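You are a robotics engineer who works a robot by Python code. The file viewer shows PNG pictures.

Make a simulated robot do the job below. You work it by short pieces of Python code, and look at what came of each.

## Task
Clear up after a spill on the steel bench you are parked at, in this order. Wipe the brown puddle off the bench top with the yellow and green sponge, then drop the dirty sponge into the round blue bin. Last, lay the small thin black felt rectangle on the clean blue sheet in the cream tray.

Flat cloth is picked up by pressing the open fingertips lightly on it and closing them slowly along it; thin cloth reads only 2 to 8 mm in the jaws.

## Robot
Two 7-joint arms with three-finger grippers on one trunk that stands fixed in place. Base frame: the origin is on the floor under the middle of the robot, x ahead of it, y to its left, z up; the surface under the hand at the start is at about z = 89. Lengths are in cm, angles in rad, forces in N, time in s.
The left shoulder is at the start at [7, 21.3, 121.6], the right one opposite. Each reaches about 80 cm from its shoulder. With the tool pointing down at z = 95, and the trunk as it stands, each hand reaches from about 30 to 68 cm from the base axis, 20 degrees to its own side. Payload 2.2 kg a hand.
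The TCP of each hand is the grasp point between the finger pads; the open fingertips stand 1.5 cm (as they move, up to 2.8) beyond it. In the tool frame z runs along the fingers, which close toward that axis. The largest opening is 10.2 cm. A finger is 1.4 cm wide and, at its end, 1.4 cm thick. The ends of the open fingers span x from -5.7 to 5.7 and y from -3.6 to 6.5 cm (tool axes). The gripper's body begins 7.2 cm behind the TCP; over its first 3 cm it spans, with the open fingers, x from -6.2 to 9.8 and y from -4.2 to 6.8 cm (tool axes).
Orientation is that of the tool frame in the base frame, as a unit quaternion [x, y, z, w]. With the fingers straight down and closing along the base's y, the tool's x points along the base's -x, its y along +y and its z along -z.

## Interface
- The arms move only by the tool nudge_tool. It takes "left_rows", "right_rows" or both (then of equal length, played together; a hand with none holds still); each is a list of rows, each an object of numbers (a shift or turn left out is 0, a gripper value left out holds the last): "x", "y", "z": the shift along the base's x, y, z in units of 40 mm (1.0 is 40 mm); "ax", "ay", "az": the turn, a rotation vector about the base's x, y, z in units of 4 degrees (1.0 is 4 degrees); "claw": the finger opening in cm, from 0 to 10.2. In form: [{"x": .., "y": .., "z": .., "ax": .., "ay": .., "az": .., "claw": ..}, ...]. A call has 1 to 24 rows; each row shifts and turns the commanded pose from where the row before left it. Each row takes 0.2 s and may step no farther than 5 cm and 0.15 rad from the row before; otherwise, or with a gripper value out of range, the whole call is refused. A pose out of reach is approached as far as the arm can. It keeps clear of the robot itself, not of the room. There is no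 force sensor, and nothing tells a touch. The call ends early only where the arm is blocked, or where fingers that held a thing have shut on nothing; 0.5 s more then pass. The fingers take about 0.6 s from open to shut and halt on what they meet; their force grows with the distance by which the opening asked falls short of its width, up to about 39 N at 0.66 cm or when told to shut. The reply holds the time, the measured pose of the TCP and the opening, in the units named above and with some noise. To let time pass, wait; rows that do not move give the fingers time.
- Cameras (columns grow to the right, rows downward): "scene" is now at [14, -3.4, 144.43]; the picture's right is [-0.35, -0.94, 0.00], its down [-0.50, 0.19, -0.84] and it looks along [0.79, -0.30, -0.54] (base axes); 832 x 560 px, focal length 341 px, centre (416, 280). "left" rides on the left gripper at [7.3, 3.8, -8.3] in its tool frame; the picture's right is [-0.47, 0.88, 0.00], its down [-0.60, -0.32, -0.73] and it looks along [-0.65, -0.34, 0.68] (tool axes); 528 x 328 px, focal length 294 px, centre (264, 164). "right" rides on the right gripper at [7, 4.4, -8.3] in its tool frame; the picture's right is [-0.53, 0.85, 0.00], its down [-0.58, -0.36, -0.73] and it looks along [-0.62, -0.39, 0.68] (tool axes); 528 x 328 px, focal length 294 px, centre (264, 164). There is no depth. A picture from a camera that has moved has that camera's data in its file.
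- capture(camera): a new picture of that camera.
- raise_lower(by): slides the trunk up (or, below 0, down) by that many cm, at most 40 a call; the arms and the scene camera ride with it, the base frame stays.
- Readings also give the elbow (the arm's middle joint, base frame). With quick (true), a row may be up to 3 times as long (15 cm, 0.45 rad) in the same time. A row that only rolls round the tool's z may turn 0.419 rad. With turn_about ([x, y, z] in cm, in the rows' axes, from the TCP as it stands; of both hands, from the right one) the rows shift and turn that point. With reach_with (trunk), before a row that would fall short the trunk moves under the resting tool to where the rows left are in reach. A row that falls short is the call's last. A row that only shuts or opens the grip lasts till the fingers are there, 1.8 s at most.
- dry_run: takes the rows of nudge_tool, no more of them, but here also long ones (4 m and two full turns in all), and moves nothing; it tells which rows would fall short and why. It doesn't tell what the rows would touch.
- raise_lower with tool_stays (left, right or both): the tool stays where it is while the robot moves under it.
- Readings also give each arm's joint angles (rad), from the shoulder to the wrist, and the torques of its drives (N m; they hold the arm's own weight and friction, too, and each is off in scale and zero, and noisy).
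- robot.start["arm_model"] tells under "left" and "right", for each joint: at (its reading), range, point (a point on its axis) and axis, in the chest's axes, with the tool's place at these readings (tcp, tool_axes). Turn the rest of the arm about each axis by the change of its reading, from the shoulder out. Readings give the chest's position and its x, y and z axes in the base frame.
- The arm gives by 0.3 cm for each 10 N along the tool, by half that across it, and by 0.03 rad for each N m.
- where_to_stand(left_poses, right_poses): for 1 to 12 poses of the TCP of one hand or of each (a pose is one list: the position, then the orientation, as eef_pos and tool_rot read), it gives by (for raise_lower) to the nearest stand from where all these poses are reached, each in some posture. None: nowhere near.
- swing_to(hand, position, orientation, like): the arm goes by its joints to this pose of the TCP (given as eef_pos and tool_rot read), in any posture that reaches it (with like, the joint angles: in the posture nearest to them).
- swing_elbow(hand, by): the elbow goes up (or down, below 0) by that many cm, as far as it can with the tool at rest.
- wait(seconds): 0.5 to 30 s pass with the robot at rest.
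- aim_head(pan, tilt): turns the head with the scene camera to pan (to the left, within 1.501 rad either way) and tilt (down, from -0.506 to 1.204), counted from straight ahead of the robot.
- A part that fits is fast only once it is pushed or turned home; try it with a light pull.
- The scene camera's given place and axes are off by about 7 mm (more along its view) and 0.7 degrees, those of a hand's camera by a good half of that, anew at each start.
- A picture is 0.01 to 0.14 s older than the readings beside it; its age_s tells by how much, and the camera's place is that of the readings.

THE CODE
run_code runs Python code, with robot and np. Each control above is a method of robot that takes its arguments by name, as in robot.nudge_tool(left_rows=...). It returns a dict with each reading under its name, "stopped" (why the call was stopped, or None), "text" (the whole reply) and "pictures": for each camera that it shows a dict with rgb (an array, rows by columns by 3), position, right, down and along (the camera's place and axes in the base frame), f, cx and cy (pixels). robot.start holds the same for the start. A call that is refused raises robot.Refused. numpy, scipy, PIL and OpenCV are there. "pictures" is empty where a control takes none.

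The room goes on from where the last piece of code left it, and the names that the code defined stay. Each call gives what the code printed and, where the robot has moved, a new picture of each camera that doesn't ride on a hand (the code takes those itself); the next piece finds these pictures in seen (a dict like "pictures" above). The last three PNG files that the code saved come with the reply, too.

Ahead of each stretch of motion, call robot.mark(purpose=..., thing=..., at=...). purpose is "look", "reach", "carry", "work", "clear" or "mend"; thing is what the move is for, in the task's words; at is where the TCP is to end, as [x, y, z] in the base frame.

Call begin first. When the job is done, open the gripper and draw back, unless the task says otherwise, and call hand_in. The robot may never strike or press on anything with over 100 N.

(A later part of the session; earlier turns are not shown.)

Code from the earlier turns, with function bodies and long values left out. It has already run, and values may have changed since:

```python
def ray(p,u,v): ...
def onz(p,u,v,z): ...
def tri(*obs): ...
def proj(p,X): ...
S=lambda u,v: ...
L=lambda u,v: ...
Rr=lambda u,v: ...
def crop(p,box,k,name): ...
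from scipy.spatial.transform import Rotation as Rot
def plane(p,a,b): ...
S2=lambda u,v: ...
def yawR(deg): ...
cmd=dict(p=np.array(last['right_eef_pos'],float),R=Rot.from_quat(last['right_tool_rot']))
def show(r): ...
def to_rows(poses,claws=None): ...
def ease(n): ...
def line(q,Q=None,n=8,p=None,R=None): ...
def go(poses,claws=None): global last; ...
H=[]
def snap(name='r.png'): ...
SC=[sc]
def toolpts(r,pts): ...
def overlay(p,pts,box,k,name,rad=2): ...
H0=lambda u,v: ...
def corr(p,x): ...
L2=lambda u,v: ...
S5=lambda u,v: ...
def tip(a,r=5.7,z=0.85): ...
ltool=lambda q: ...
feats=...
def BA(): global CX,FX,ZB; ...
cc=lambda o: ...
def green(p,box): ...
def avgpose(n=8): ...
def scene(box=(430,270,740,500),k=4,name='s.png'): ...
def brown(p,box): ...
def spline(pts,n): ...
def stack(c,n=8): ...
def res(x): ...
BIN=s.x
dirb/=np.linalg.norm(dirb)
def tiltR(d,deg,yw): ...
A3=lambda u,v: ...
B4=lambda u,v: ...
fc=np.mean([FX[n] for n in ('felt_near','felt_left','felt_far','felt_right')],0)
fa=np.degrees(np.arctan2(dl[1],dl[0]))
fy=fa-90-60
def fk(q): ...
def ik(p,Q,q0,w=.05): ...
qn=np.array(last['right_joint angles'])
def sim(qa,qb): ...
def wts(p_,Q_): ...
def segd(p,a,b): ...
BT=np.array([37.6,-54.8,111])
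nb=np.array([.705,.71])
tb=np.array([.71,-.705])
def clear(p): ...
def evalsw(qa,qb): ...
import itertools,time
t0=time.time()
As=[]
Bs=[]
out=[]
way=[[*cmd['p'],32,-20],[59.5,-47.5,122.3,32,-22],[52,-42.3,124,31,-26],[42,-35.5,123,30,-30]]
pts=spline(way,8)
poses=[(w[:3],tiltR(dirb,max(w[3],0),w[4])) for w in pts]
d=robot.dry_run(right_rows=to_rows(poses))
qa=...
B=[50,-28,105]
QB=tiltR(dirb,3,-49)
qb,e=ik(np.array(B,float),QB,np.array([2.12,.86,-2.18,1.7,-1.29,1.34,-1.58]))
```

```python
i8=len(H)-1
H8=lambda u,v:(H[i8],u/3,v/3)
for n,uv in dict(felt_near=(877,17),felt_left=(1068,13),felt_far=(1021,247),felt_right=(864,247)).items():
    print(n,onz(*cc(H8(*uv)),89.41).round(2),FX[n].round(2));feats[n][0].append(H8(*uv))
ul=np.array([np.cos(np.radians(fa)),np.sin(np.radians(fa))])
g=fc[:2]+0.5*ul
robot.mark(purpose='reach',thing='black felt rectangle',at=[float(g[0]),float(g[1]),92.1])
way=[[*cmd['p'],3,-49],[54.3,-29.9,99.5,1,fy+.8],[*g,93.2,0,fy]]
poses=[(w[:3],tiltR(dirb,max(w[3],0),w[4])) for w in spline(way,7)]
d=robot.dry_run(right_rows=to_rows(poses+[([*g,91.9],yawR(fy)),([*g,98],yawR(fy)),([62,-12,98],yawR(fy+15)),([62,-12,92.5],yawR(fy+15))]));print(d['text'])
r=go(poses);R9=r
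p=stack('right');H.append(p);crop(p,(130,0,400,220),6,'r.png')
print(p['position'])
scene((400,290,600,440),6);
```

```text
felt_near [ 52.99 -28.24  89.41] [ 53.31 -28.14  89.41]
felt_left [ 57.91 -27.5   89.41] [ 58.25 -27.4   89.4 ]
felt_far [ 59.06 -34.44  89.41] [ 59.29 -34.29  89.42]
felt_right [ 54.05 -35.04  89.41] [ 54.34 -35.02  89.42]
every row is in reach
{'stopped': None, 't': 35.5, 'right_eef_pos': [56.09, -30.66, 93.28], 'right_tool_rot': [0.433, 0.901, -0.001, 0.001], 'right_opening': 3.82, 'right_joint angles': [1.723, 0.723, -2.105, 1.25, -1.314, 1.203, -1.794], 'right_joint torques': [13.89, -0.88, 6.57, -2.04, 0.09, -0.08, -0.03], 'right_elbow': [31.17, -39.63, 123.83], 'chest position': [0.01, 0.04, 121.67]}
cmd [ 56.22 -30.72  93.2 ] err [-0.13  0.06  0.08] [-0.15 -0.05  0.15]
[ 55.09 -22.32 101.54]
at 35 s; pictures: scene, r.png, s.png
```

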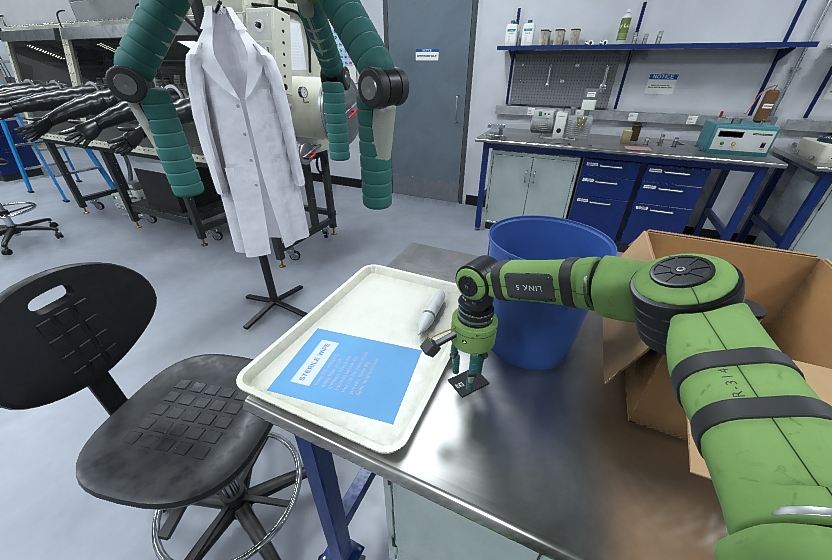

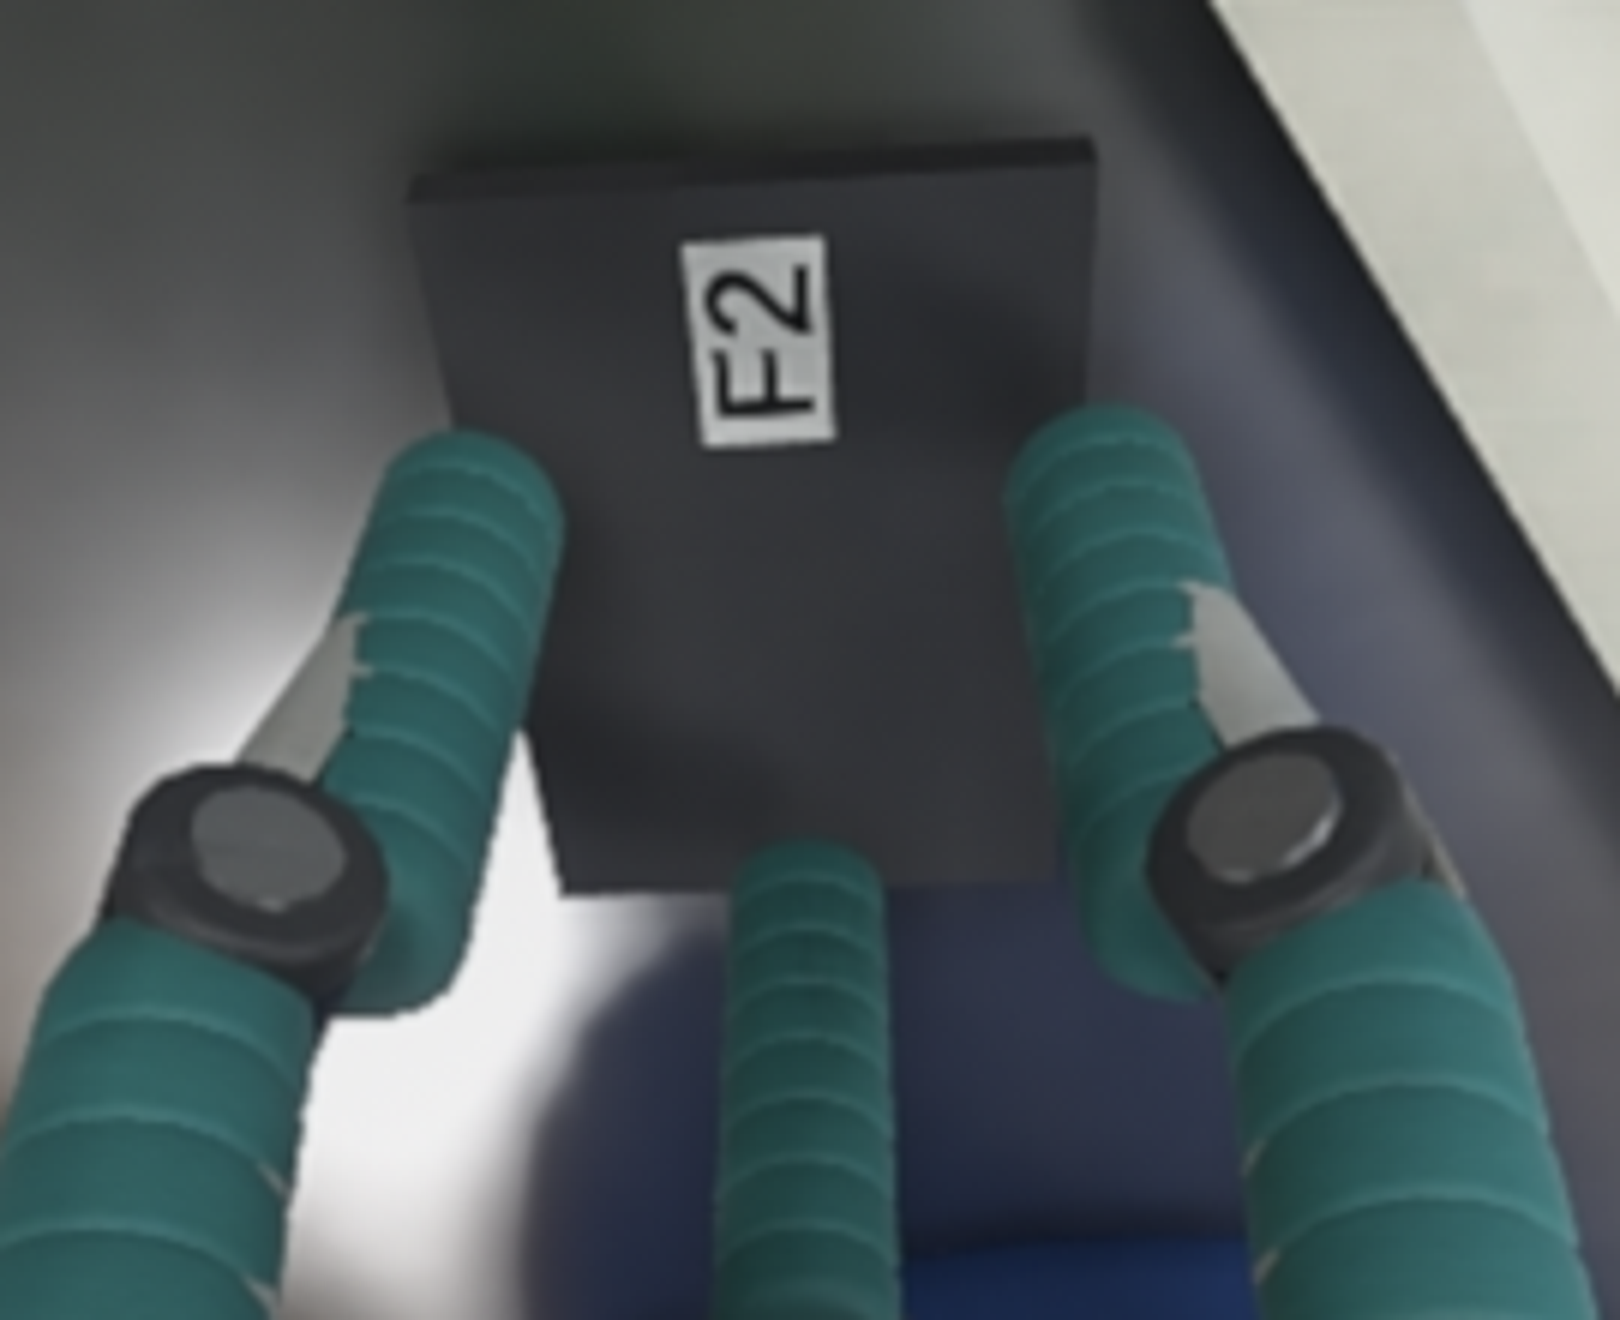

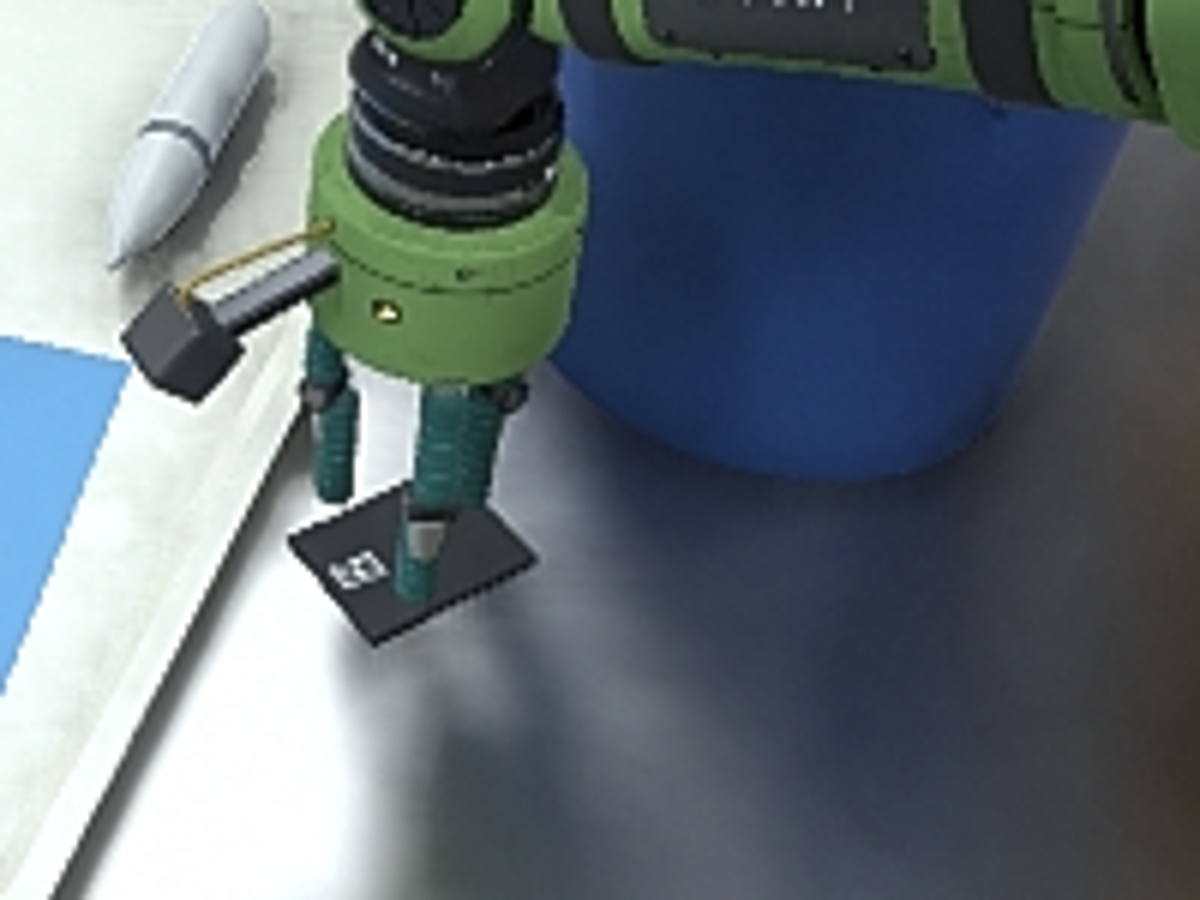

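```python
i9=len(H)-1
H9=lambda u,v:(H[i9],130+u/6,v/6)
o9=dict(felt_near=(408,205),felt_left=(1098,160),felt_far=(1056,879),felt_right=(560,897),felt_l1=(680,242),felt_l2=(824,233),felt_l3=(836,440),felt_l4=(703,448))
for z in (89.2,89.4,89.6):
    X={n:onz(*cc(H9(*uv)),z) for n,uv in o9.items()}
    print(z,'w',np.linalg.norm(X['felt_near']-X['felt_left']).round(3),np.linalg.norm(X['felt_far']-X['felt_right']).round(3),'l',np.linalg.norm(X['felt_near']-X['felt_right']).round(3),np.linalg.norm(X['felt_far']-X['felt_left']).round(3),np.mean([X[n] for n in list(o9)[:4]],0).round(2))
for n,uv in o9.items(): feats[n][0].append(H9(*uv))
feats['felt_nearb'][0].append(H9(414,178))
BA()
# thickness
top=onz(*cc(H9(1098,160)),ZB+.38)
for t in (.3,.35,.4,.45): print(t,(onz(*cc(H9(1088,136)),ZB+.38-t)-top).round(2))
# finger extension from knuckle caps
q=corr(H[i9],CX[2]);Rt=Rot.from_quat(R9['right_tool_rot']);camt=np.array([7,4.4,-8.3])+Rt.inv().apply(q['position']-H[i9]['position'])
ops=[9.98,6.68,6.08,3.82]
for ang,sg,obs in ((330,1,[(115,398),(366,394),(400,398),(524,423)]),(90,-1,[(1428,355),(1175,367),(1140,374),(1022,409)])):
    er=np.array([np.cos(np.radians(ang)),np.sin(np.radians(ang)),0]);en=sg*np.array([-er[1],er[0],0])
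    for off in (0.9,1.1):
        out=[]
        for u,v in obs:
            d=Rt.inv().apply(ray(q,u/3,v/3)[1]);X=camt+d*(off-camt@en)/(d@en);out.append((X@er,X[2]))
        out=np.array(out);print(ang,off,(out[:,0]-np.array(ops)/2).round(2),(out[:,1]-out[0,1]).round(2))
```

```text
89.2 w 5.03 5.08 l 7.105 7.154 [ 56.08 -31.41  89.2 ]
89.4 w 4.953 5.001 l 6.996 7.044 [ 56.08 -31.28  89.4 ]
89.6 w 4.875 4.923 l 6.886 6.934 [ 56.07 -31.14  89.6 ]
[[-0.348 -0.389  0.244  0.009  0.003 -0.005]
 [-0.152  0.206 -0.108  0.003 -0.003 -0.002]
 [ 0.389  0.533 -0.561  0.    -0.011  0.004]] ZB 89.31799667046597 0.13653914313168353 rms 0.6067263222142578 2.188826556941342
felt_far [ 59.09 -34.01  89.69]
felt_right [ 54.2  -34.72  89.71]
felt_near [ 53.14 -27.92  89.68]
felt_left [ 57.98 -27.15  89.69]
boxb [ 37.59 -54.35  89.5 ]
lflap [ 42.12 -50.73  95.9 ]
boxtop [ 37.57 -54.48 110.85]
boxfar [ 66.73 -83.64 110.89]
sh1 [ 67.79 -25.14  89.72]
sh2 [ 52.07 -13.4   89.68]
sh3 [68.14  7.98 89.71]
sh4 [83.93 -3.87 89.74]
felt_nearb [ 53.11 -27.93  89.24]
felt_l1 [ 55.1  -27.98  89.72]
felt_l2 [ 56.13 -27.82  89.72]
felt_l3 [ 56.41 -29.46  89.74]
felt_l4 [ 55.36 -29.61  89.73]
0.3 [-0.05  0.04 -0.3 ]
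0.35 [-0.04  0.02 -0.35]
0.4 [-0.03  0.   -0.4 ]
0.45 [-0.02 -0.02 -0.45]
330 0.9 [1.3  1.33 1.35 1.33] [0.   0.92 1.01 1.23]
330 1.1 [1.22 1.29 1.32 1.34] [0.   0.89 0.98 1.19]
90 0.9 [1.46 1.54 1.55 1.6 ] [0.   0.92 1.01 1.2 ]
90 1.1 [1.4  1.53 1.56 1.64] [0.   0.89 0.97 1.16]
at 35 s; pictures: none, as the robot has not moved
```

```python
g=np.array([56.2,-31.4]);Q=yawR(fy)
robot.mark(purpose='reach',thing='black felt rectangle',at=[56.2,-31.4,91.5])
poses=[([56.21,-31.05,93.0],Q),([*g,92.7],Q),([*g,92.2],Q),([*g,91.75],Q),([*g,91.5],Q)]
poses+=[poses[-1]]*4
r=go(poses,[8.1,None,None,None,None,7.4,6.8,6.2,5.7]);R10=r
p=stack('right');H.append(p);crop(p,(130,0,400,220),6,'r.png')
scene((420,330,540,420),10);
```

```text
{'stopped': None, 't': 38.8, 'right_eef_pos': [56.05, -31.32, 91.69], 'right_tool_rot': [0.434, 0.901, 0.0, 0.001], 'right_opening': 5.69, 'right_joint angles': [1.684, 0.724, -2.103, 1.22, -1.321, 1.176, -1.82], 'right_joint torques': [12.92, -1.05, 6.19, -2.19, 0.2, 0.01, -0.11], 'right_elbow': [31.29, -39.6, 122.97], 'chest position': [-0.02, 0.06, 121.67]}
cmd [ 56.2 -31.4  91.5] err [-0.15  0.08  0.19] [-0.05 -0.1   0.04]
at 39 s; pictures: scene, r.png, s.png
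```

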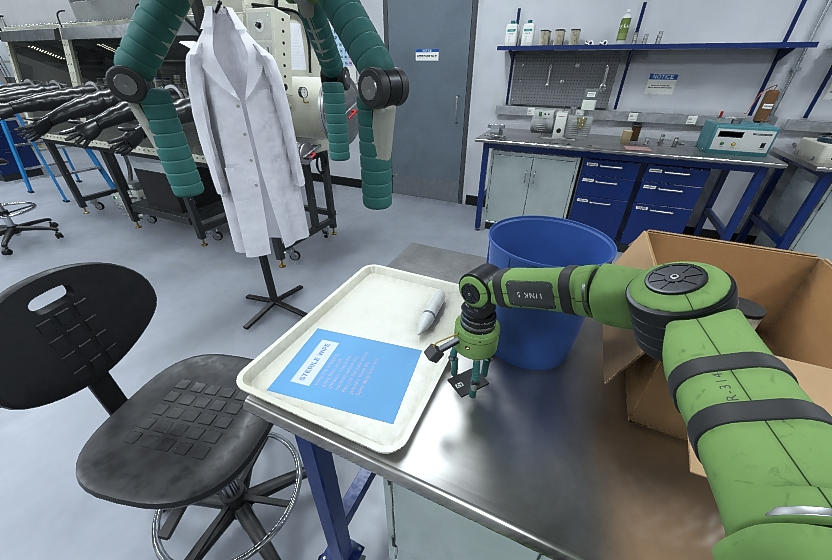

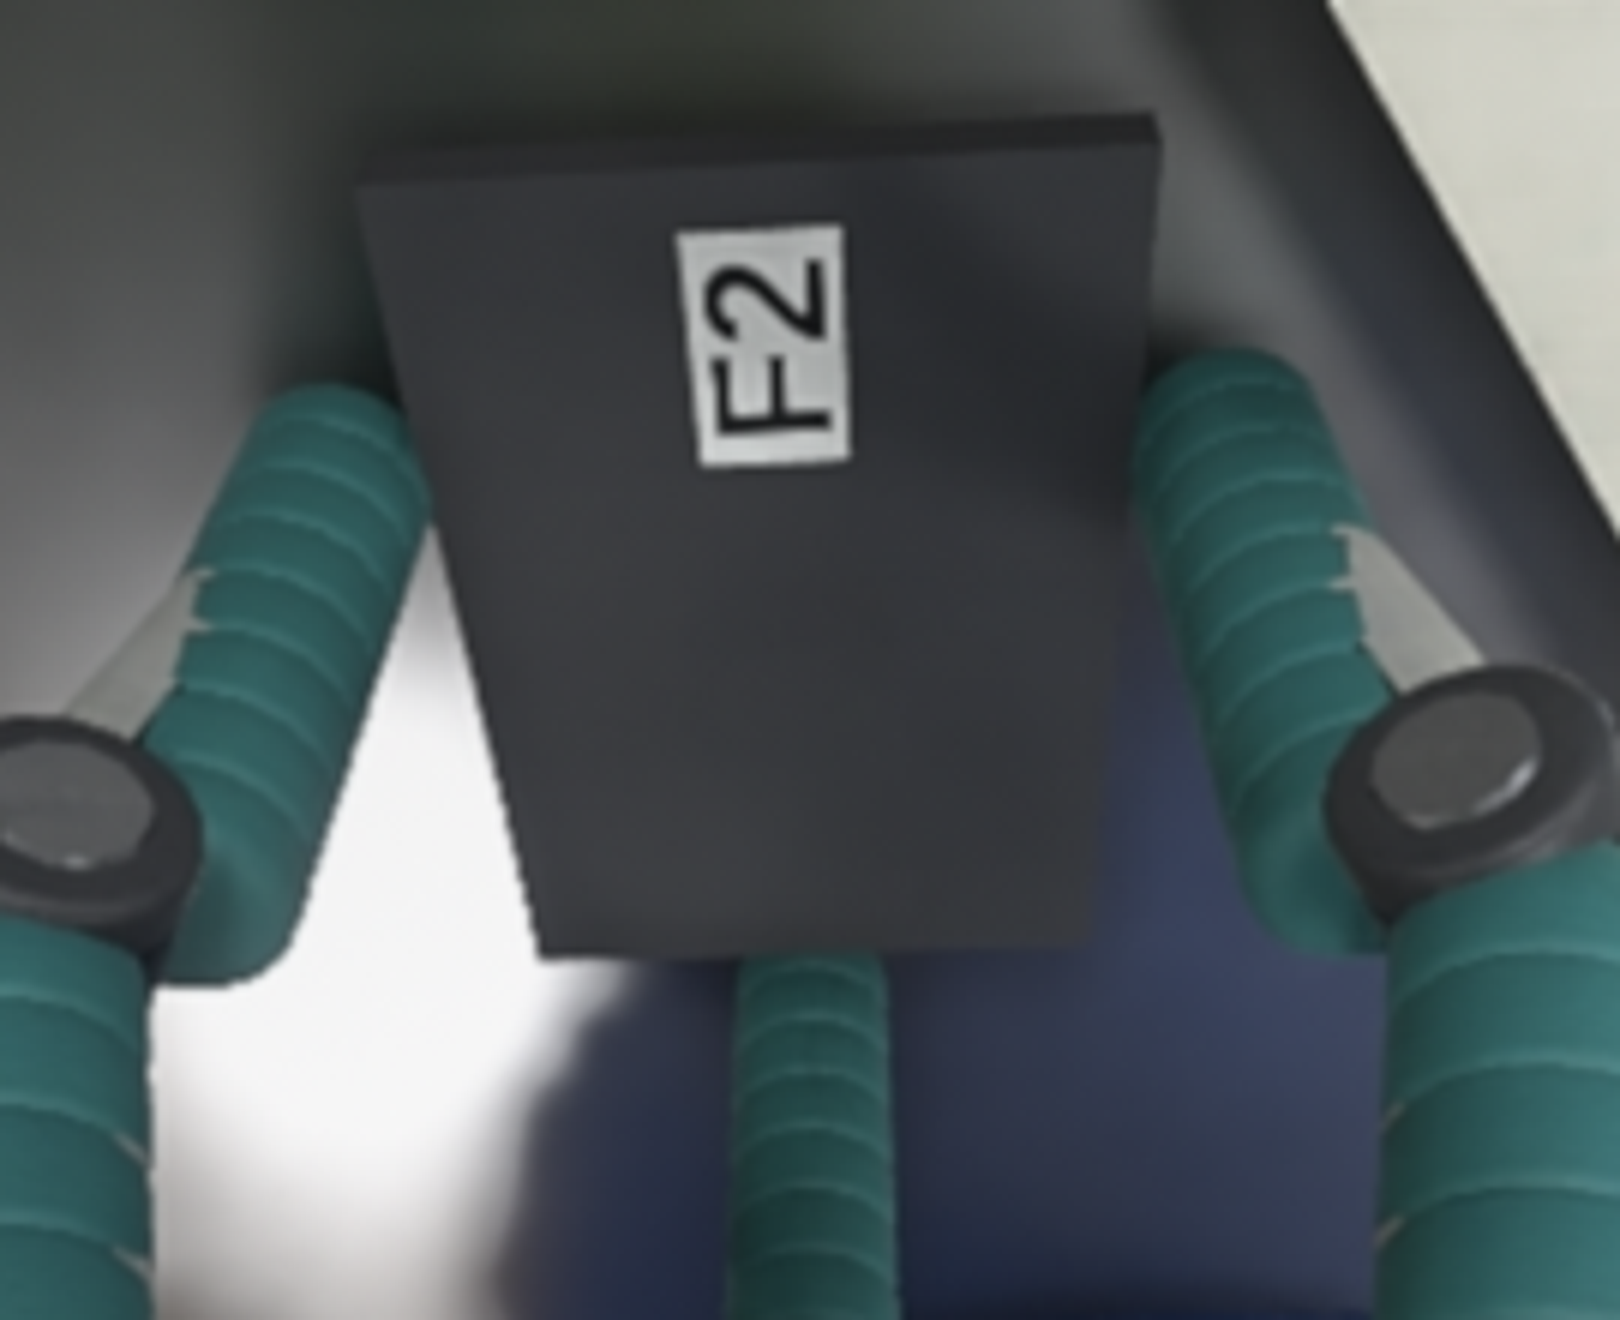

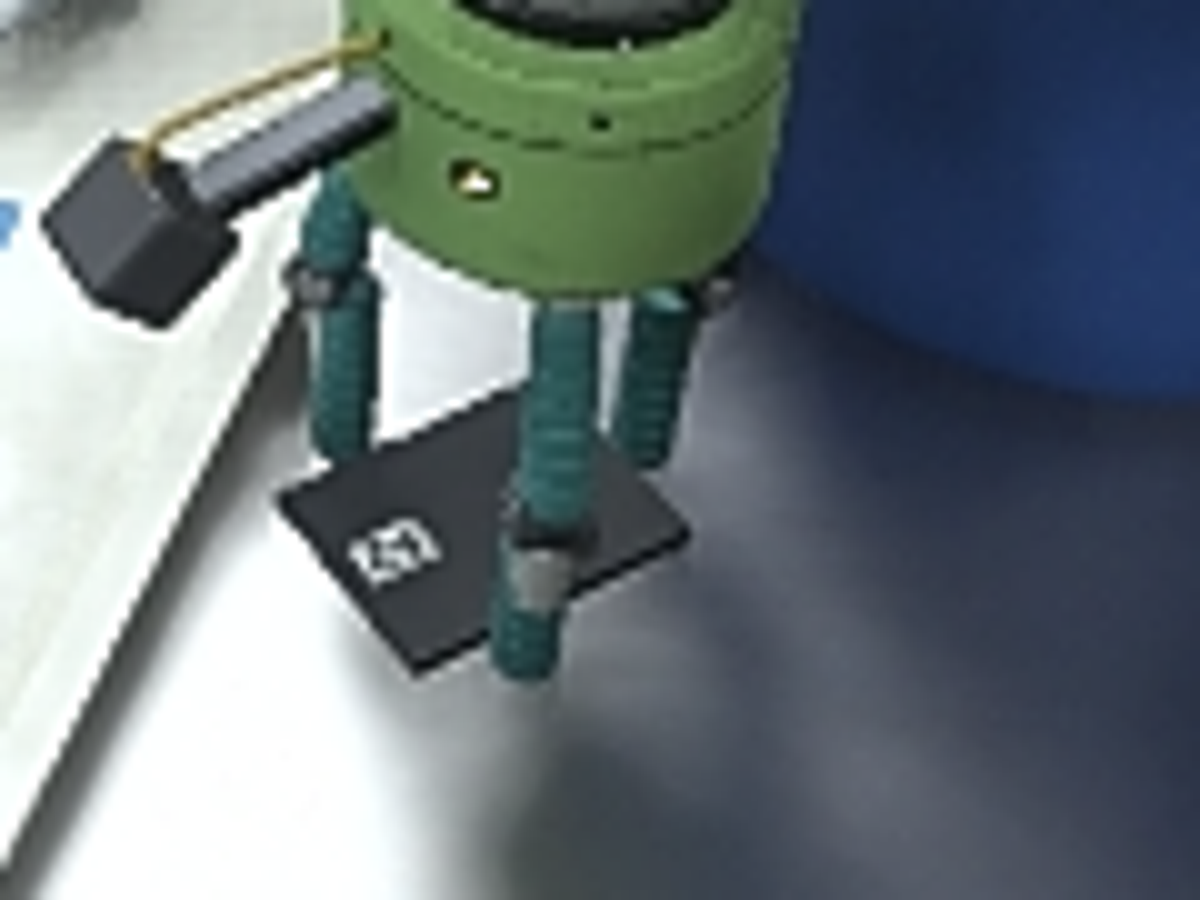

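```python
robot.mark(purpose='carry',thing='black felt rectangle',at=[62,-12,92.1])
r=go([([*g,91.8],Q),([*g,92.4],Q),([*g,93.2],Q)]);R11=r
p=stack('right');H.append(p);crop(p,(130,0,400,220),6,'r.png')
scene((420,320,540,410),10);
```

```text
{'stopped': None, 't': 39.9, 'right_eef_pos': [56.13, -31.36, 93.12], 'right_tool_rot': [0.434, 0.901, -0.001, 0.0], 'right_opening': 5.69, 'right_joint angles': [1.744, 0.721, -2.15, 1.236, -1.279, 1.183, -1.824], 'right_joint torques': [15.0, -1.5, 6.35, -2.37, 0.28, -0.11, -0.13], 'right_elbow': [31.41, -39.38, 124.2], 'chest position': [0.03, -0.03, 121.68]}
cmd [ 56.2 -31.4  93.2] err [-0.07  0.04 -0.08] [-0.1   0.05  0.04]
at 40 s; pictures: scene, r.png, s.png
```

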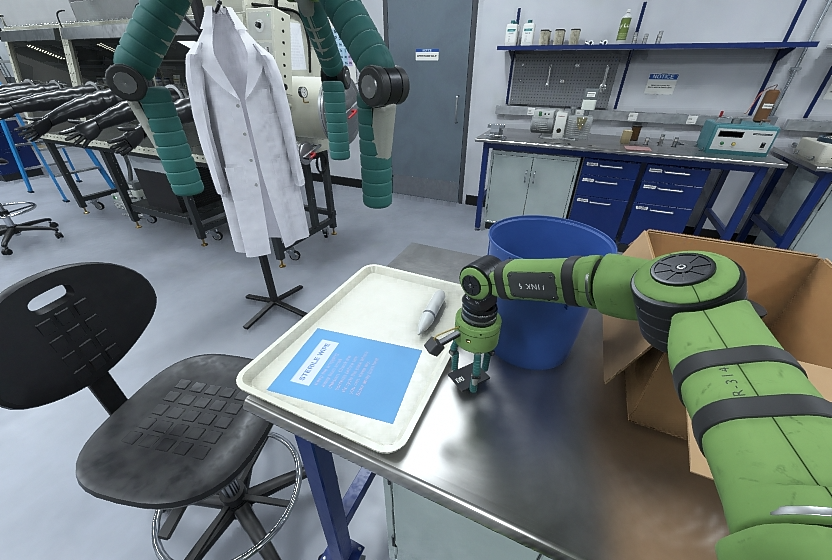

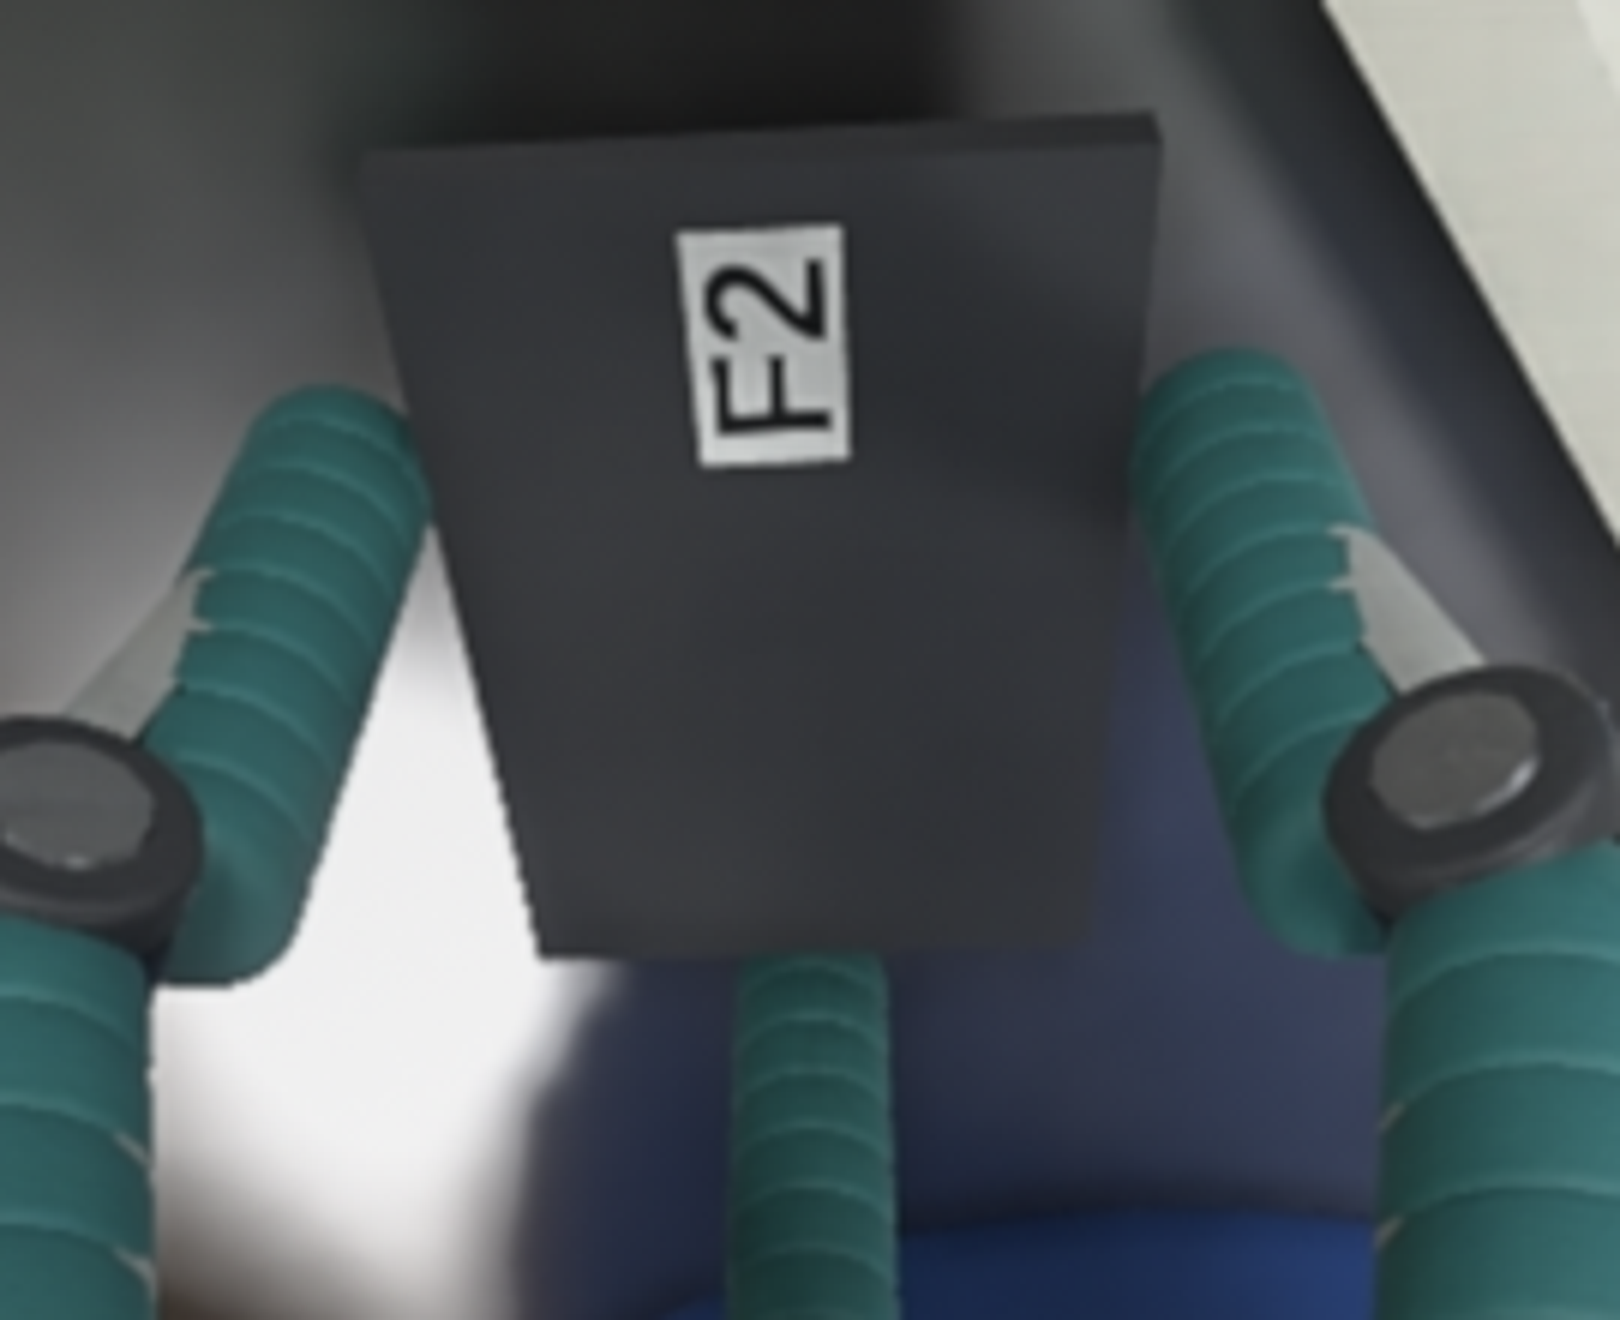

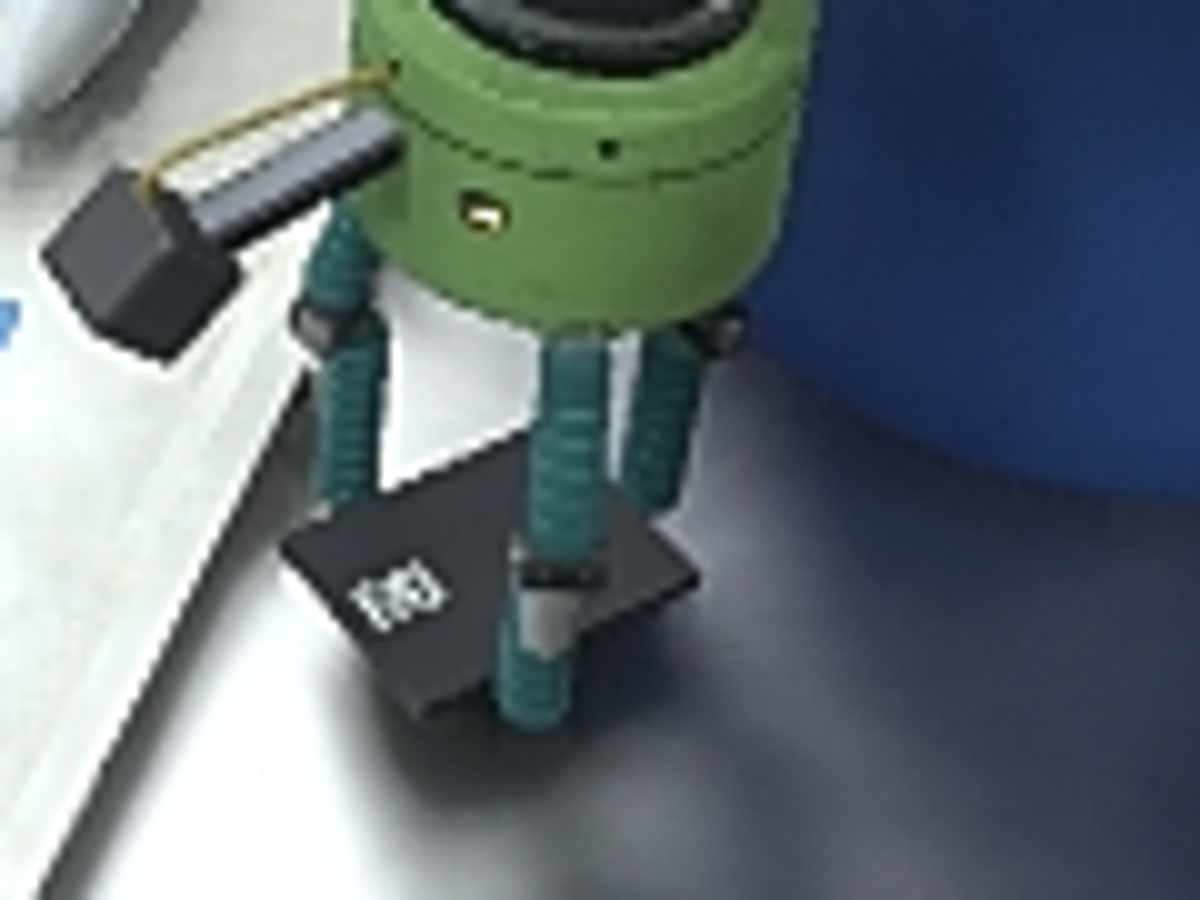

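```python
print('tray corner',tri(cc(S(780,305)),cc(H8(1402,584)),cc(L(422,368))))
tg=np.array([62.4,-11.8])
way=[list(cmd['p']),[56.35,-30.9,96.2],[57.8,-26.3,98.3],[60.2,-18.8,98.0],[62.0,-13.2,96.0],[*tg,93.6]]
poses=[(w,Q) for w in spline(way,12)]
d=robot.dry_run(right_rows=to_rows(poses+[([*tg,91.8],Q)]));print(d['text'])
if 'every row is in reach' in d['text']:
    robot.mark(purpose='carry',thing='black felt rectangle',at=[62.4,-11.8,92.1])
    r=go(poses);R12=r
    p=stack('right');H.append(p);crop(p,(0,0,528,328),3,'r.png')
    scene((230,260,500,460),5);
```

```text
tray corner (array([ 82.84, -48.71,  90.92]), [0.04, 0.15, 0.12])
every row is in reach
{'stopped': None, 't': 42.8, 'right_eef_pos': [62.47, -11.83, 93.46], 'right_tool_rot': [0.434, 0.901, -0.001, 0.0], 'right_opening': 5.69, 'right_joint angles': [1.585, 0.12, -2.009, 0.667, -1.213, 1.318, -1.745], 'right_joint torques': [16.79, 0.16, 4.24, -2.46, 0.1, -0.11, -0.03], 'right_elbow': [37.31, -22.05, 120.76], 'chest position': [0.02, -0.04, 121.68]}
cmd [ 62.4 -11.8  93.6] err [ 0.07 -0.03 -0.14] [-0.1   0.05  0.04]
at 43 s; pictures: scene, r.png, s.png
```

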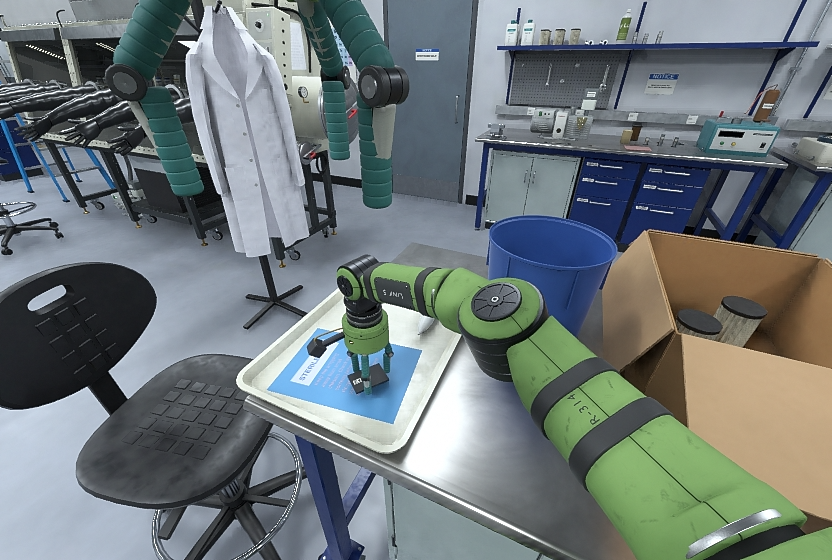

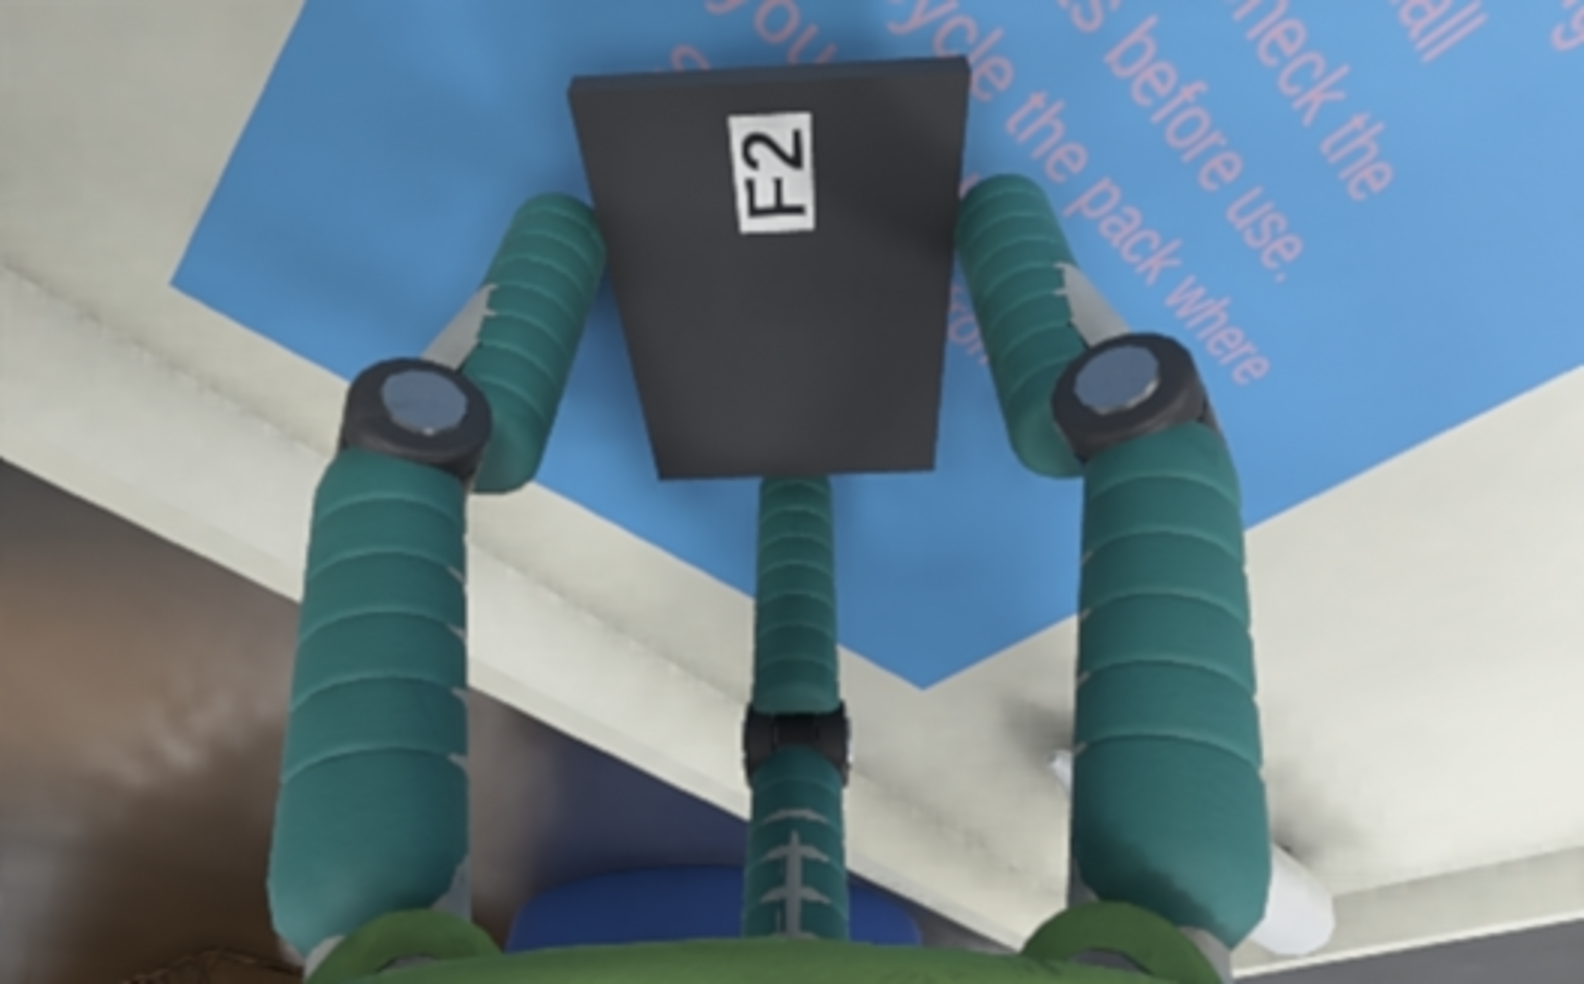

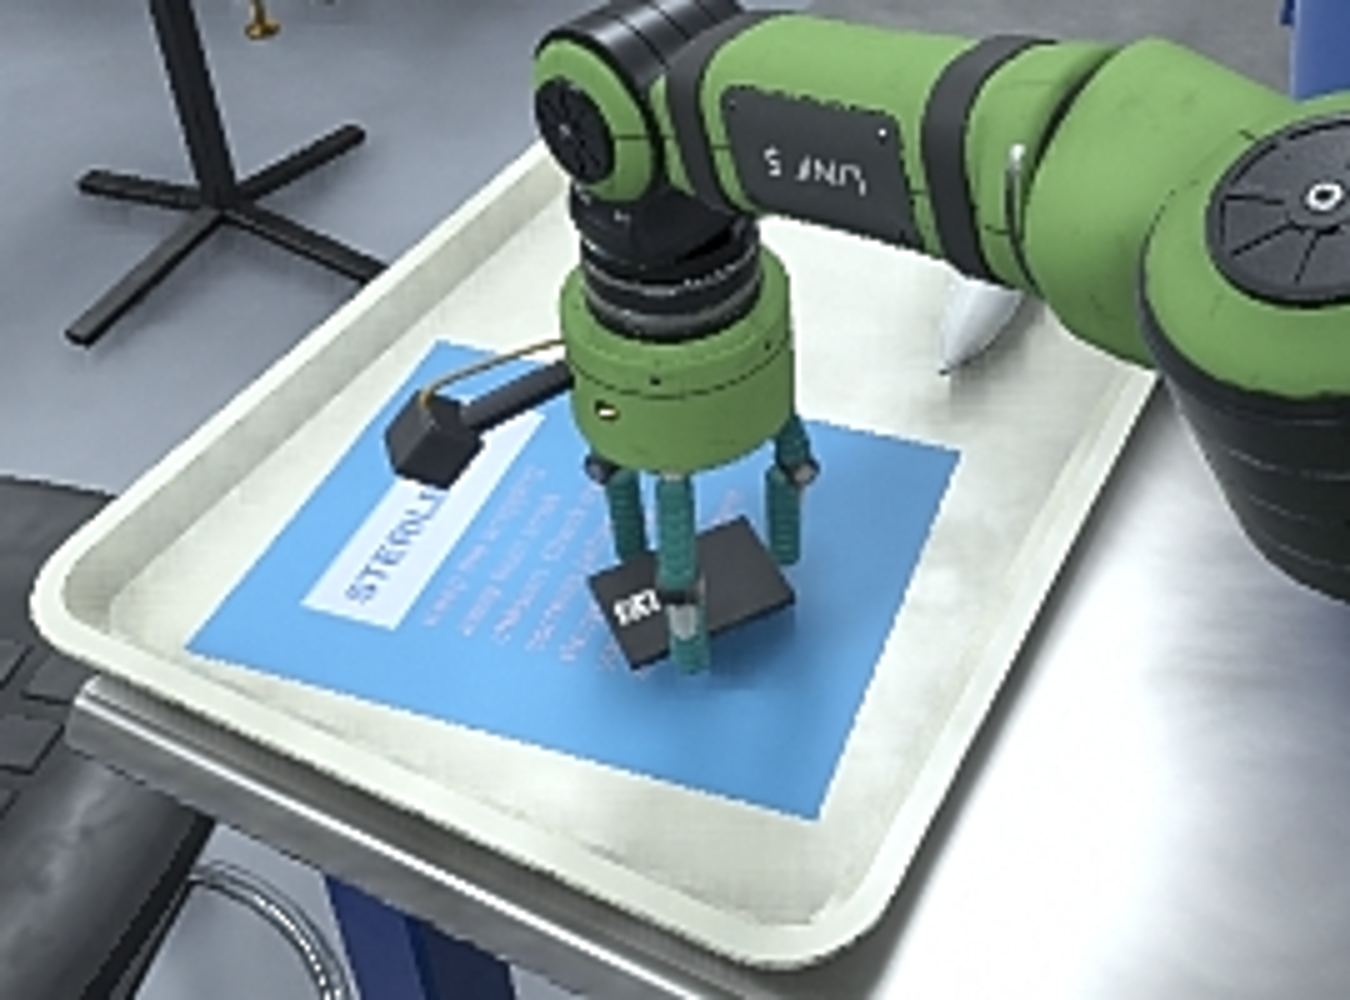

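```python
i12=len(H)-1
H12=lambda u,v:(H[i12],u/3,v/3);sc12=SC[-1]
S12=lambda u,v:(sc12,230+u/5,260+v/5)
print('sheet',tri(cc(H12(170,285)),cc(S12(819,821))),tri(cc(H12(922,690)),cc(S12(961,452))))
print('felt top',tri(cc(H12(568,93)),cc(S12(636,664))),tri(cc(H12(971,72)),cc(S12(586,578))),tri(cc(H12(934,470)),cc(S12(743,515))),tri(cc(H12(659,480)),cc(S12(797,596))))
print(ZB)
```

```text
sheet (array([ 51.92, -13.34,  89.6 ]), [0.07, 0.07]) (array([ 67.66, -25.16,  89.74]), [0.05, 0.05])
felt top (array([59.53, -8.45, 91.56]), [0.06, 0.06]) (array([64.36, -7.55, 91.74]), [0.03, 0.03]) (array([ 65.43, -14.36,  91.75]), [0.04, 0.04]) (array([ 60.56, -15.25,  91.6 ]), [0.03, 0.03])
89.31799667046597
at 43 s; pictures: none, as the robot has not moved
```

```python
robot.mark(purpose='carry',thing='black felt rectangle',at=[62.4,-11.8,91.88])
r=go([([*tg,92.8],Q),([*tg,92.2],Q),([*tg,91.88],Q)])
p=stack('right',3);crop(p,(0,0,528,328),2,'a.png')
if not r['stopped']:
    robot.mark(purpose='clear',thing='black felt rectangle',at=[52,-20,110])
    way=[list(cmd['p']),[62.2,-11.9,95.5],[59,-14,103],[52,-20,110]]
    poses=[(cmd['p'].copy(),Q)]+[(w,Q) for w in spline(way,9)]
    r=go(poses,[8.2,None,None,10.2]+[None]*6)
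    p=stack('right',3);crop(p,(0,0,528,328),2,'r.png')
    crop(stack('scene'),(225,200,665,500),4,'s.png')
```

```text
{'stopped': None, 't': 43.7, 'right_eef_pos': [62.39, -11.85, 92.0], 'right_tool_rot': [0.434, 0.901, -0.001, 0.001], 'right_opening': 5.69, 'right_joint angles': [1.553, 0.11, -2.011, 0.641, -1.22, 1.299, -1.758], 'right_joint torques': [15.31, 0.61, 3.57, -2.47, 0.04, 0.0, -0.09], 'right_elbow': [37.18, -22.17, 119.86], 'chest position': [-0.13, 0.14, 121.63]}
cmd [ 62.4  -11.8   91.88] err [-0.01 -0.05  0.12] [-0.15 -0.05  0.04]
{'stopped': None, 't': 46.5, 'right_eef_pos': [51.94, -19.76, 110.12], 'right_tool_rot': [0.434, 0.901, 0.0, 0.001], 'right_opening': 10.01, 'right_joint angles': [2.077, 0.639, -2.012, 1.517, -1.166, 1.478, -1.473], 'right_joint torques': [13.65, -1.18, 7.25, -2.45, 0.27, 0.02, -0.03], 'right_elbow': [29.88, -37.5, 132.99], 'chest position': [0.1, 0.02, 121.72]}
cmd [ 52. -20. 110.] err [-0.06  0.24  0.12] [-0.05 -0.1   0.04]
at 46 s; pictures: scene, a.png, r.png, s.png
```

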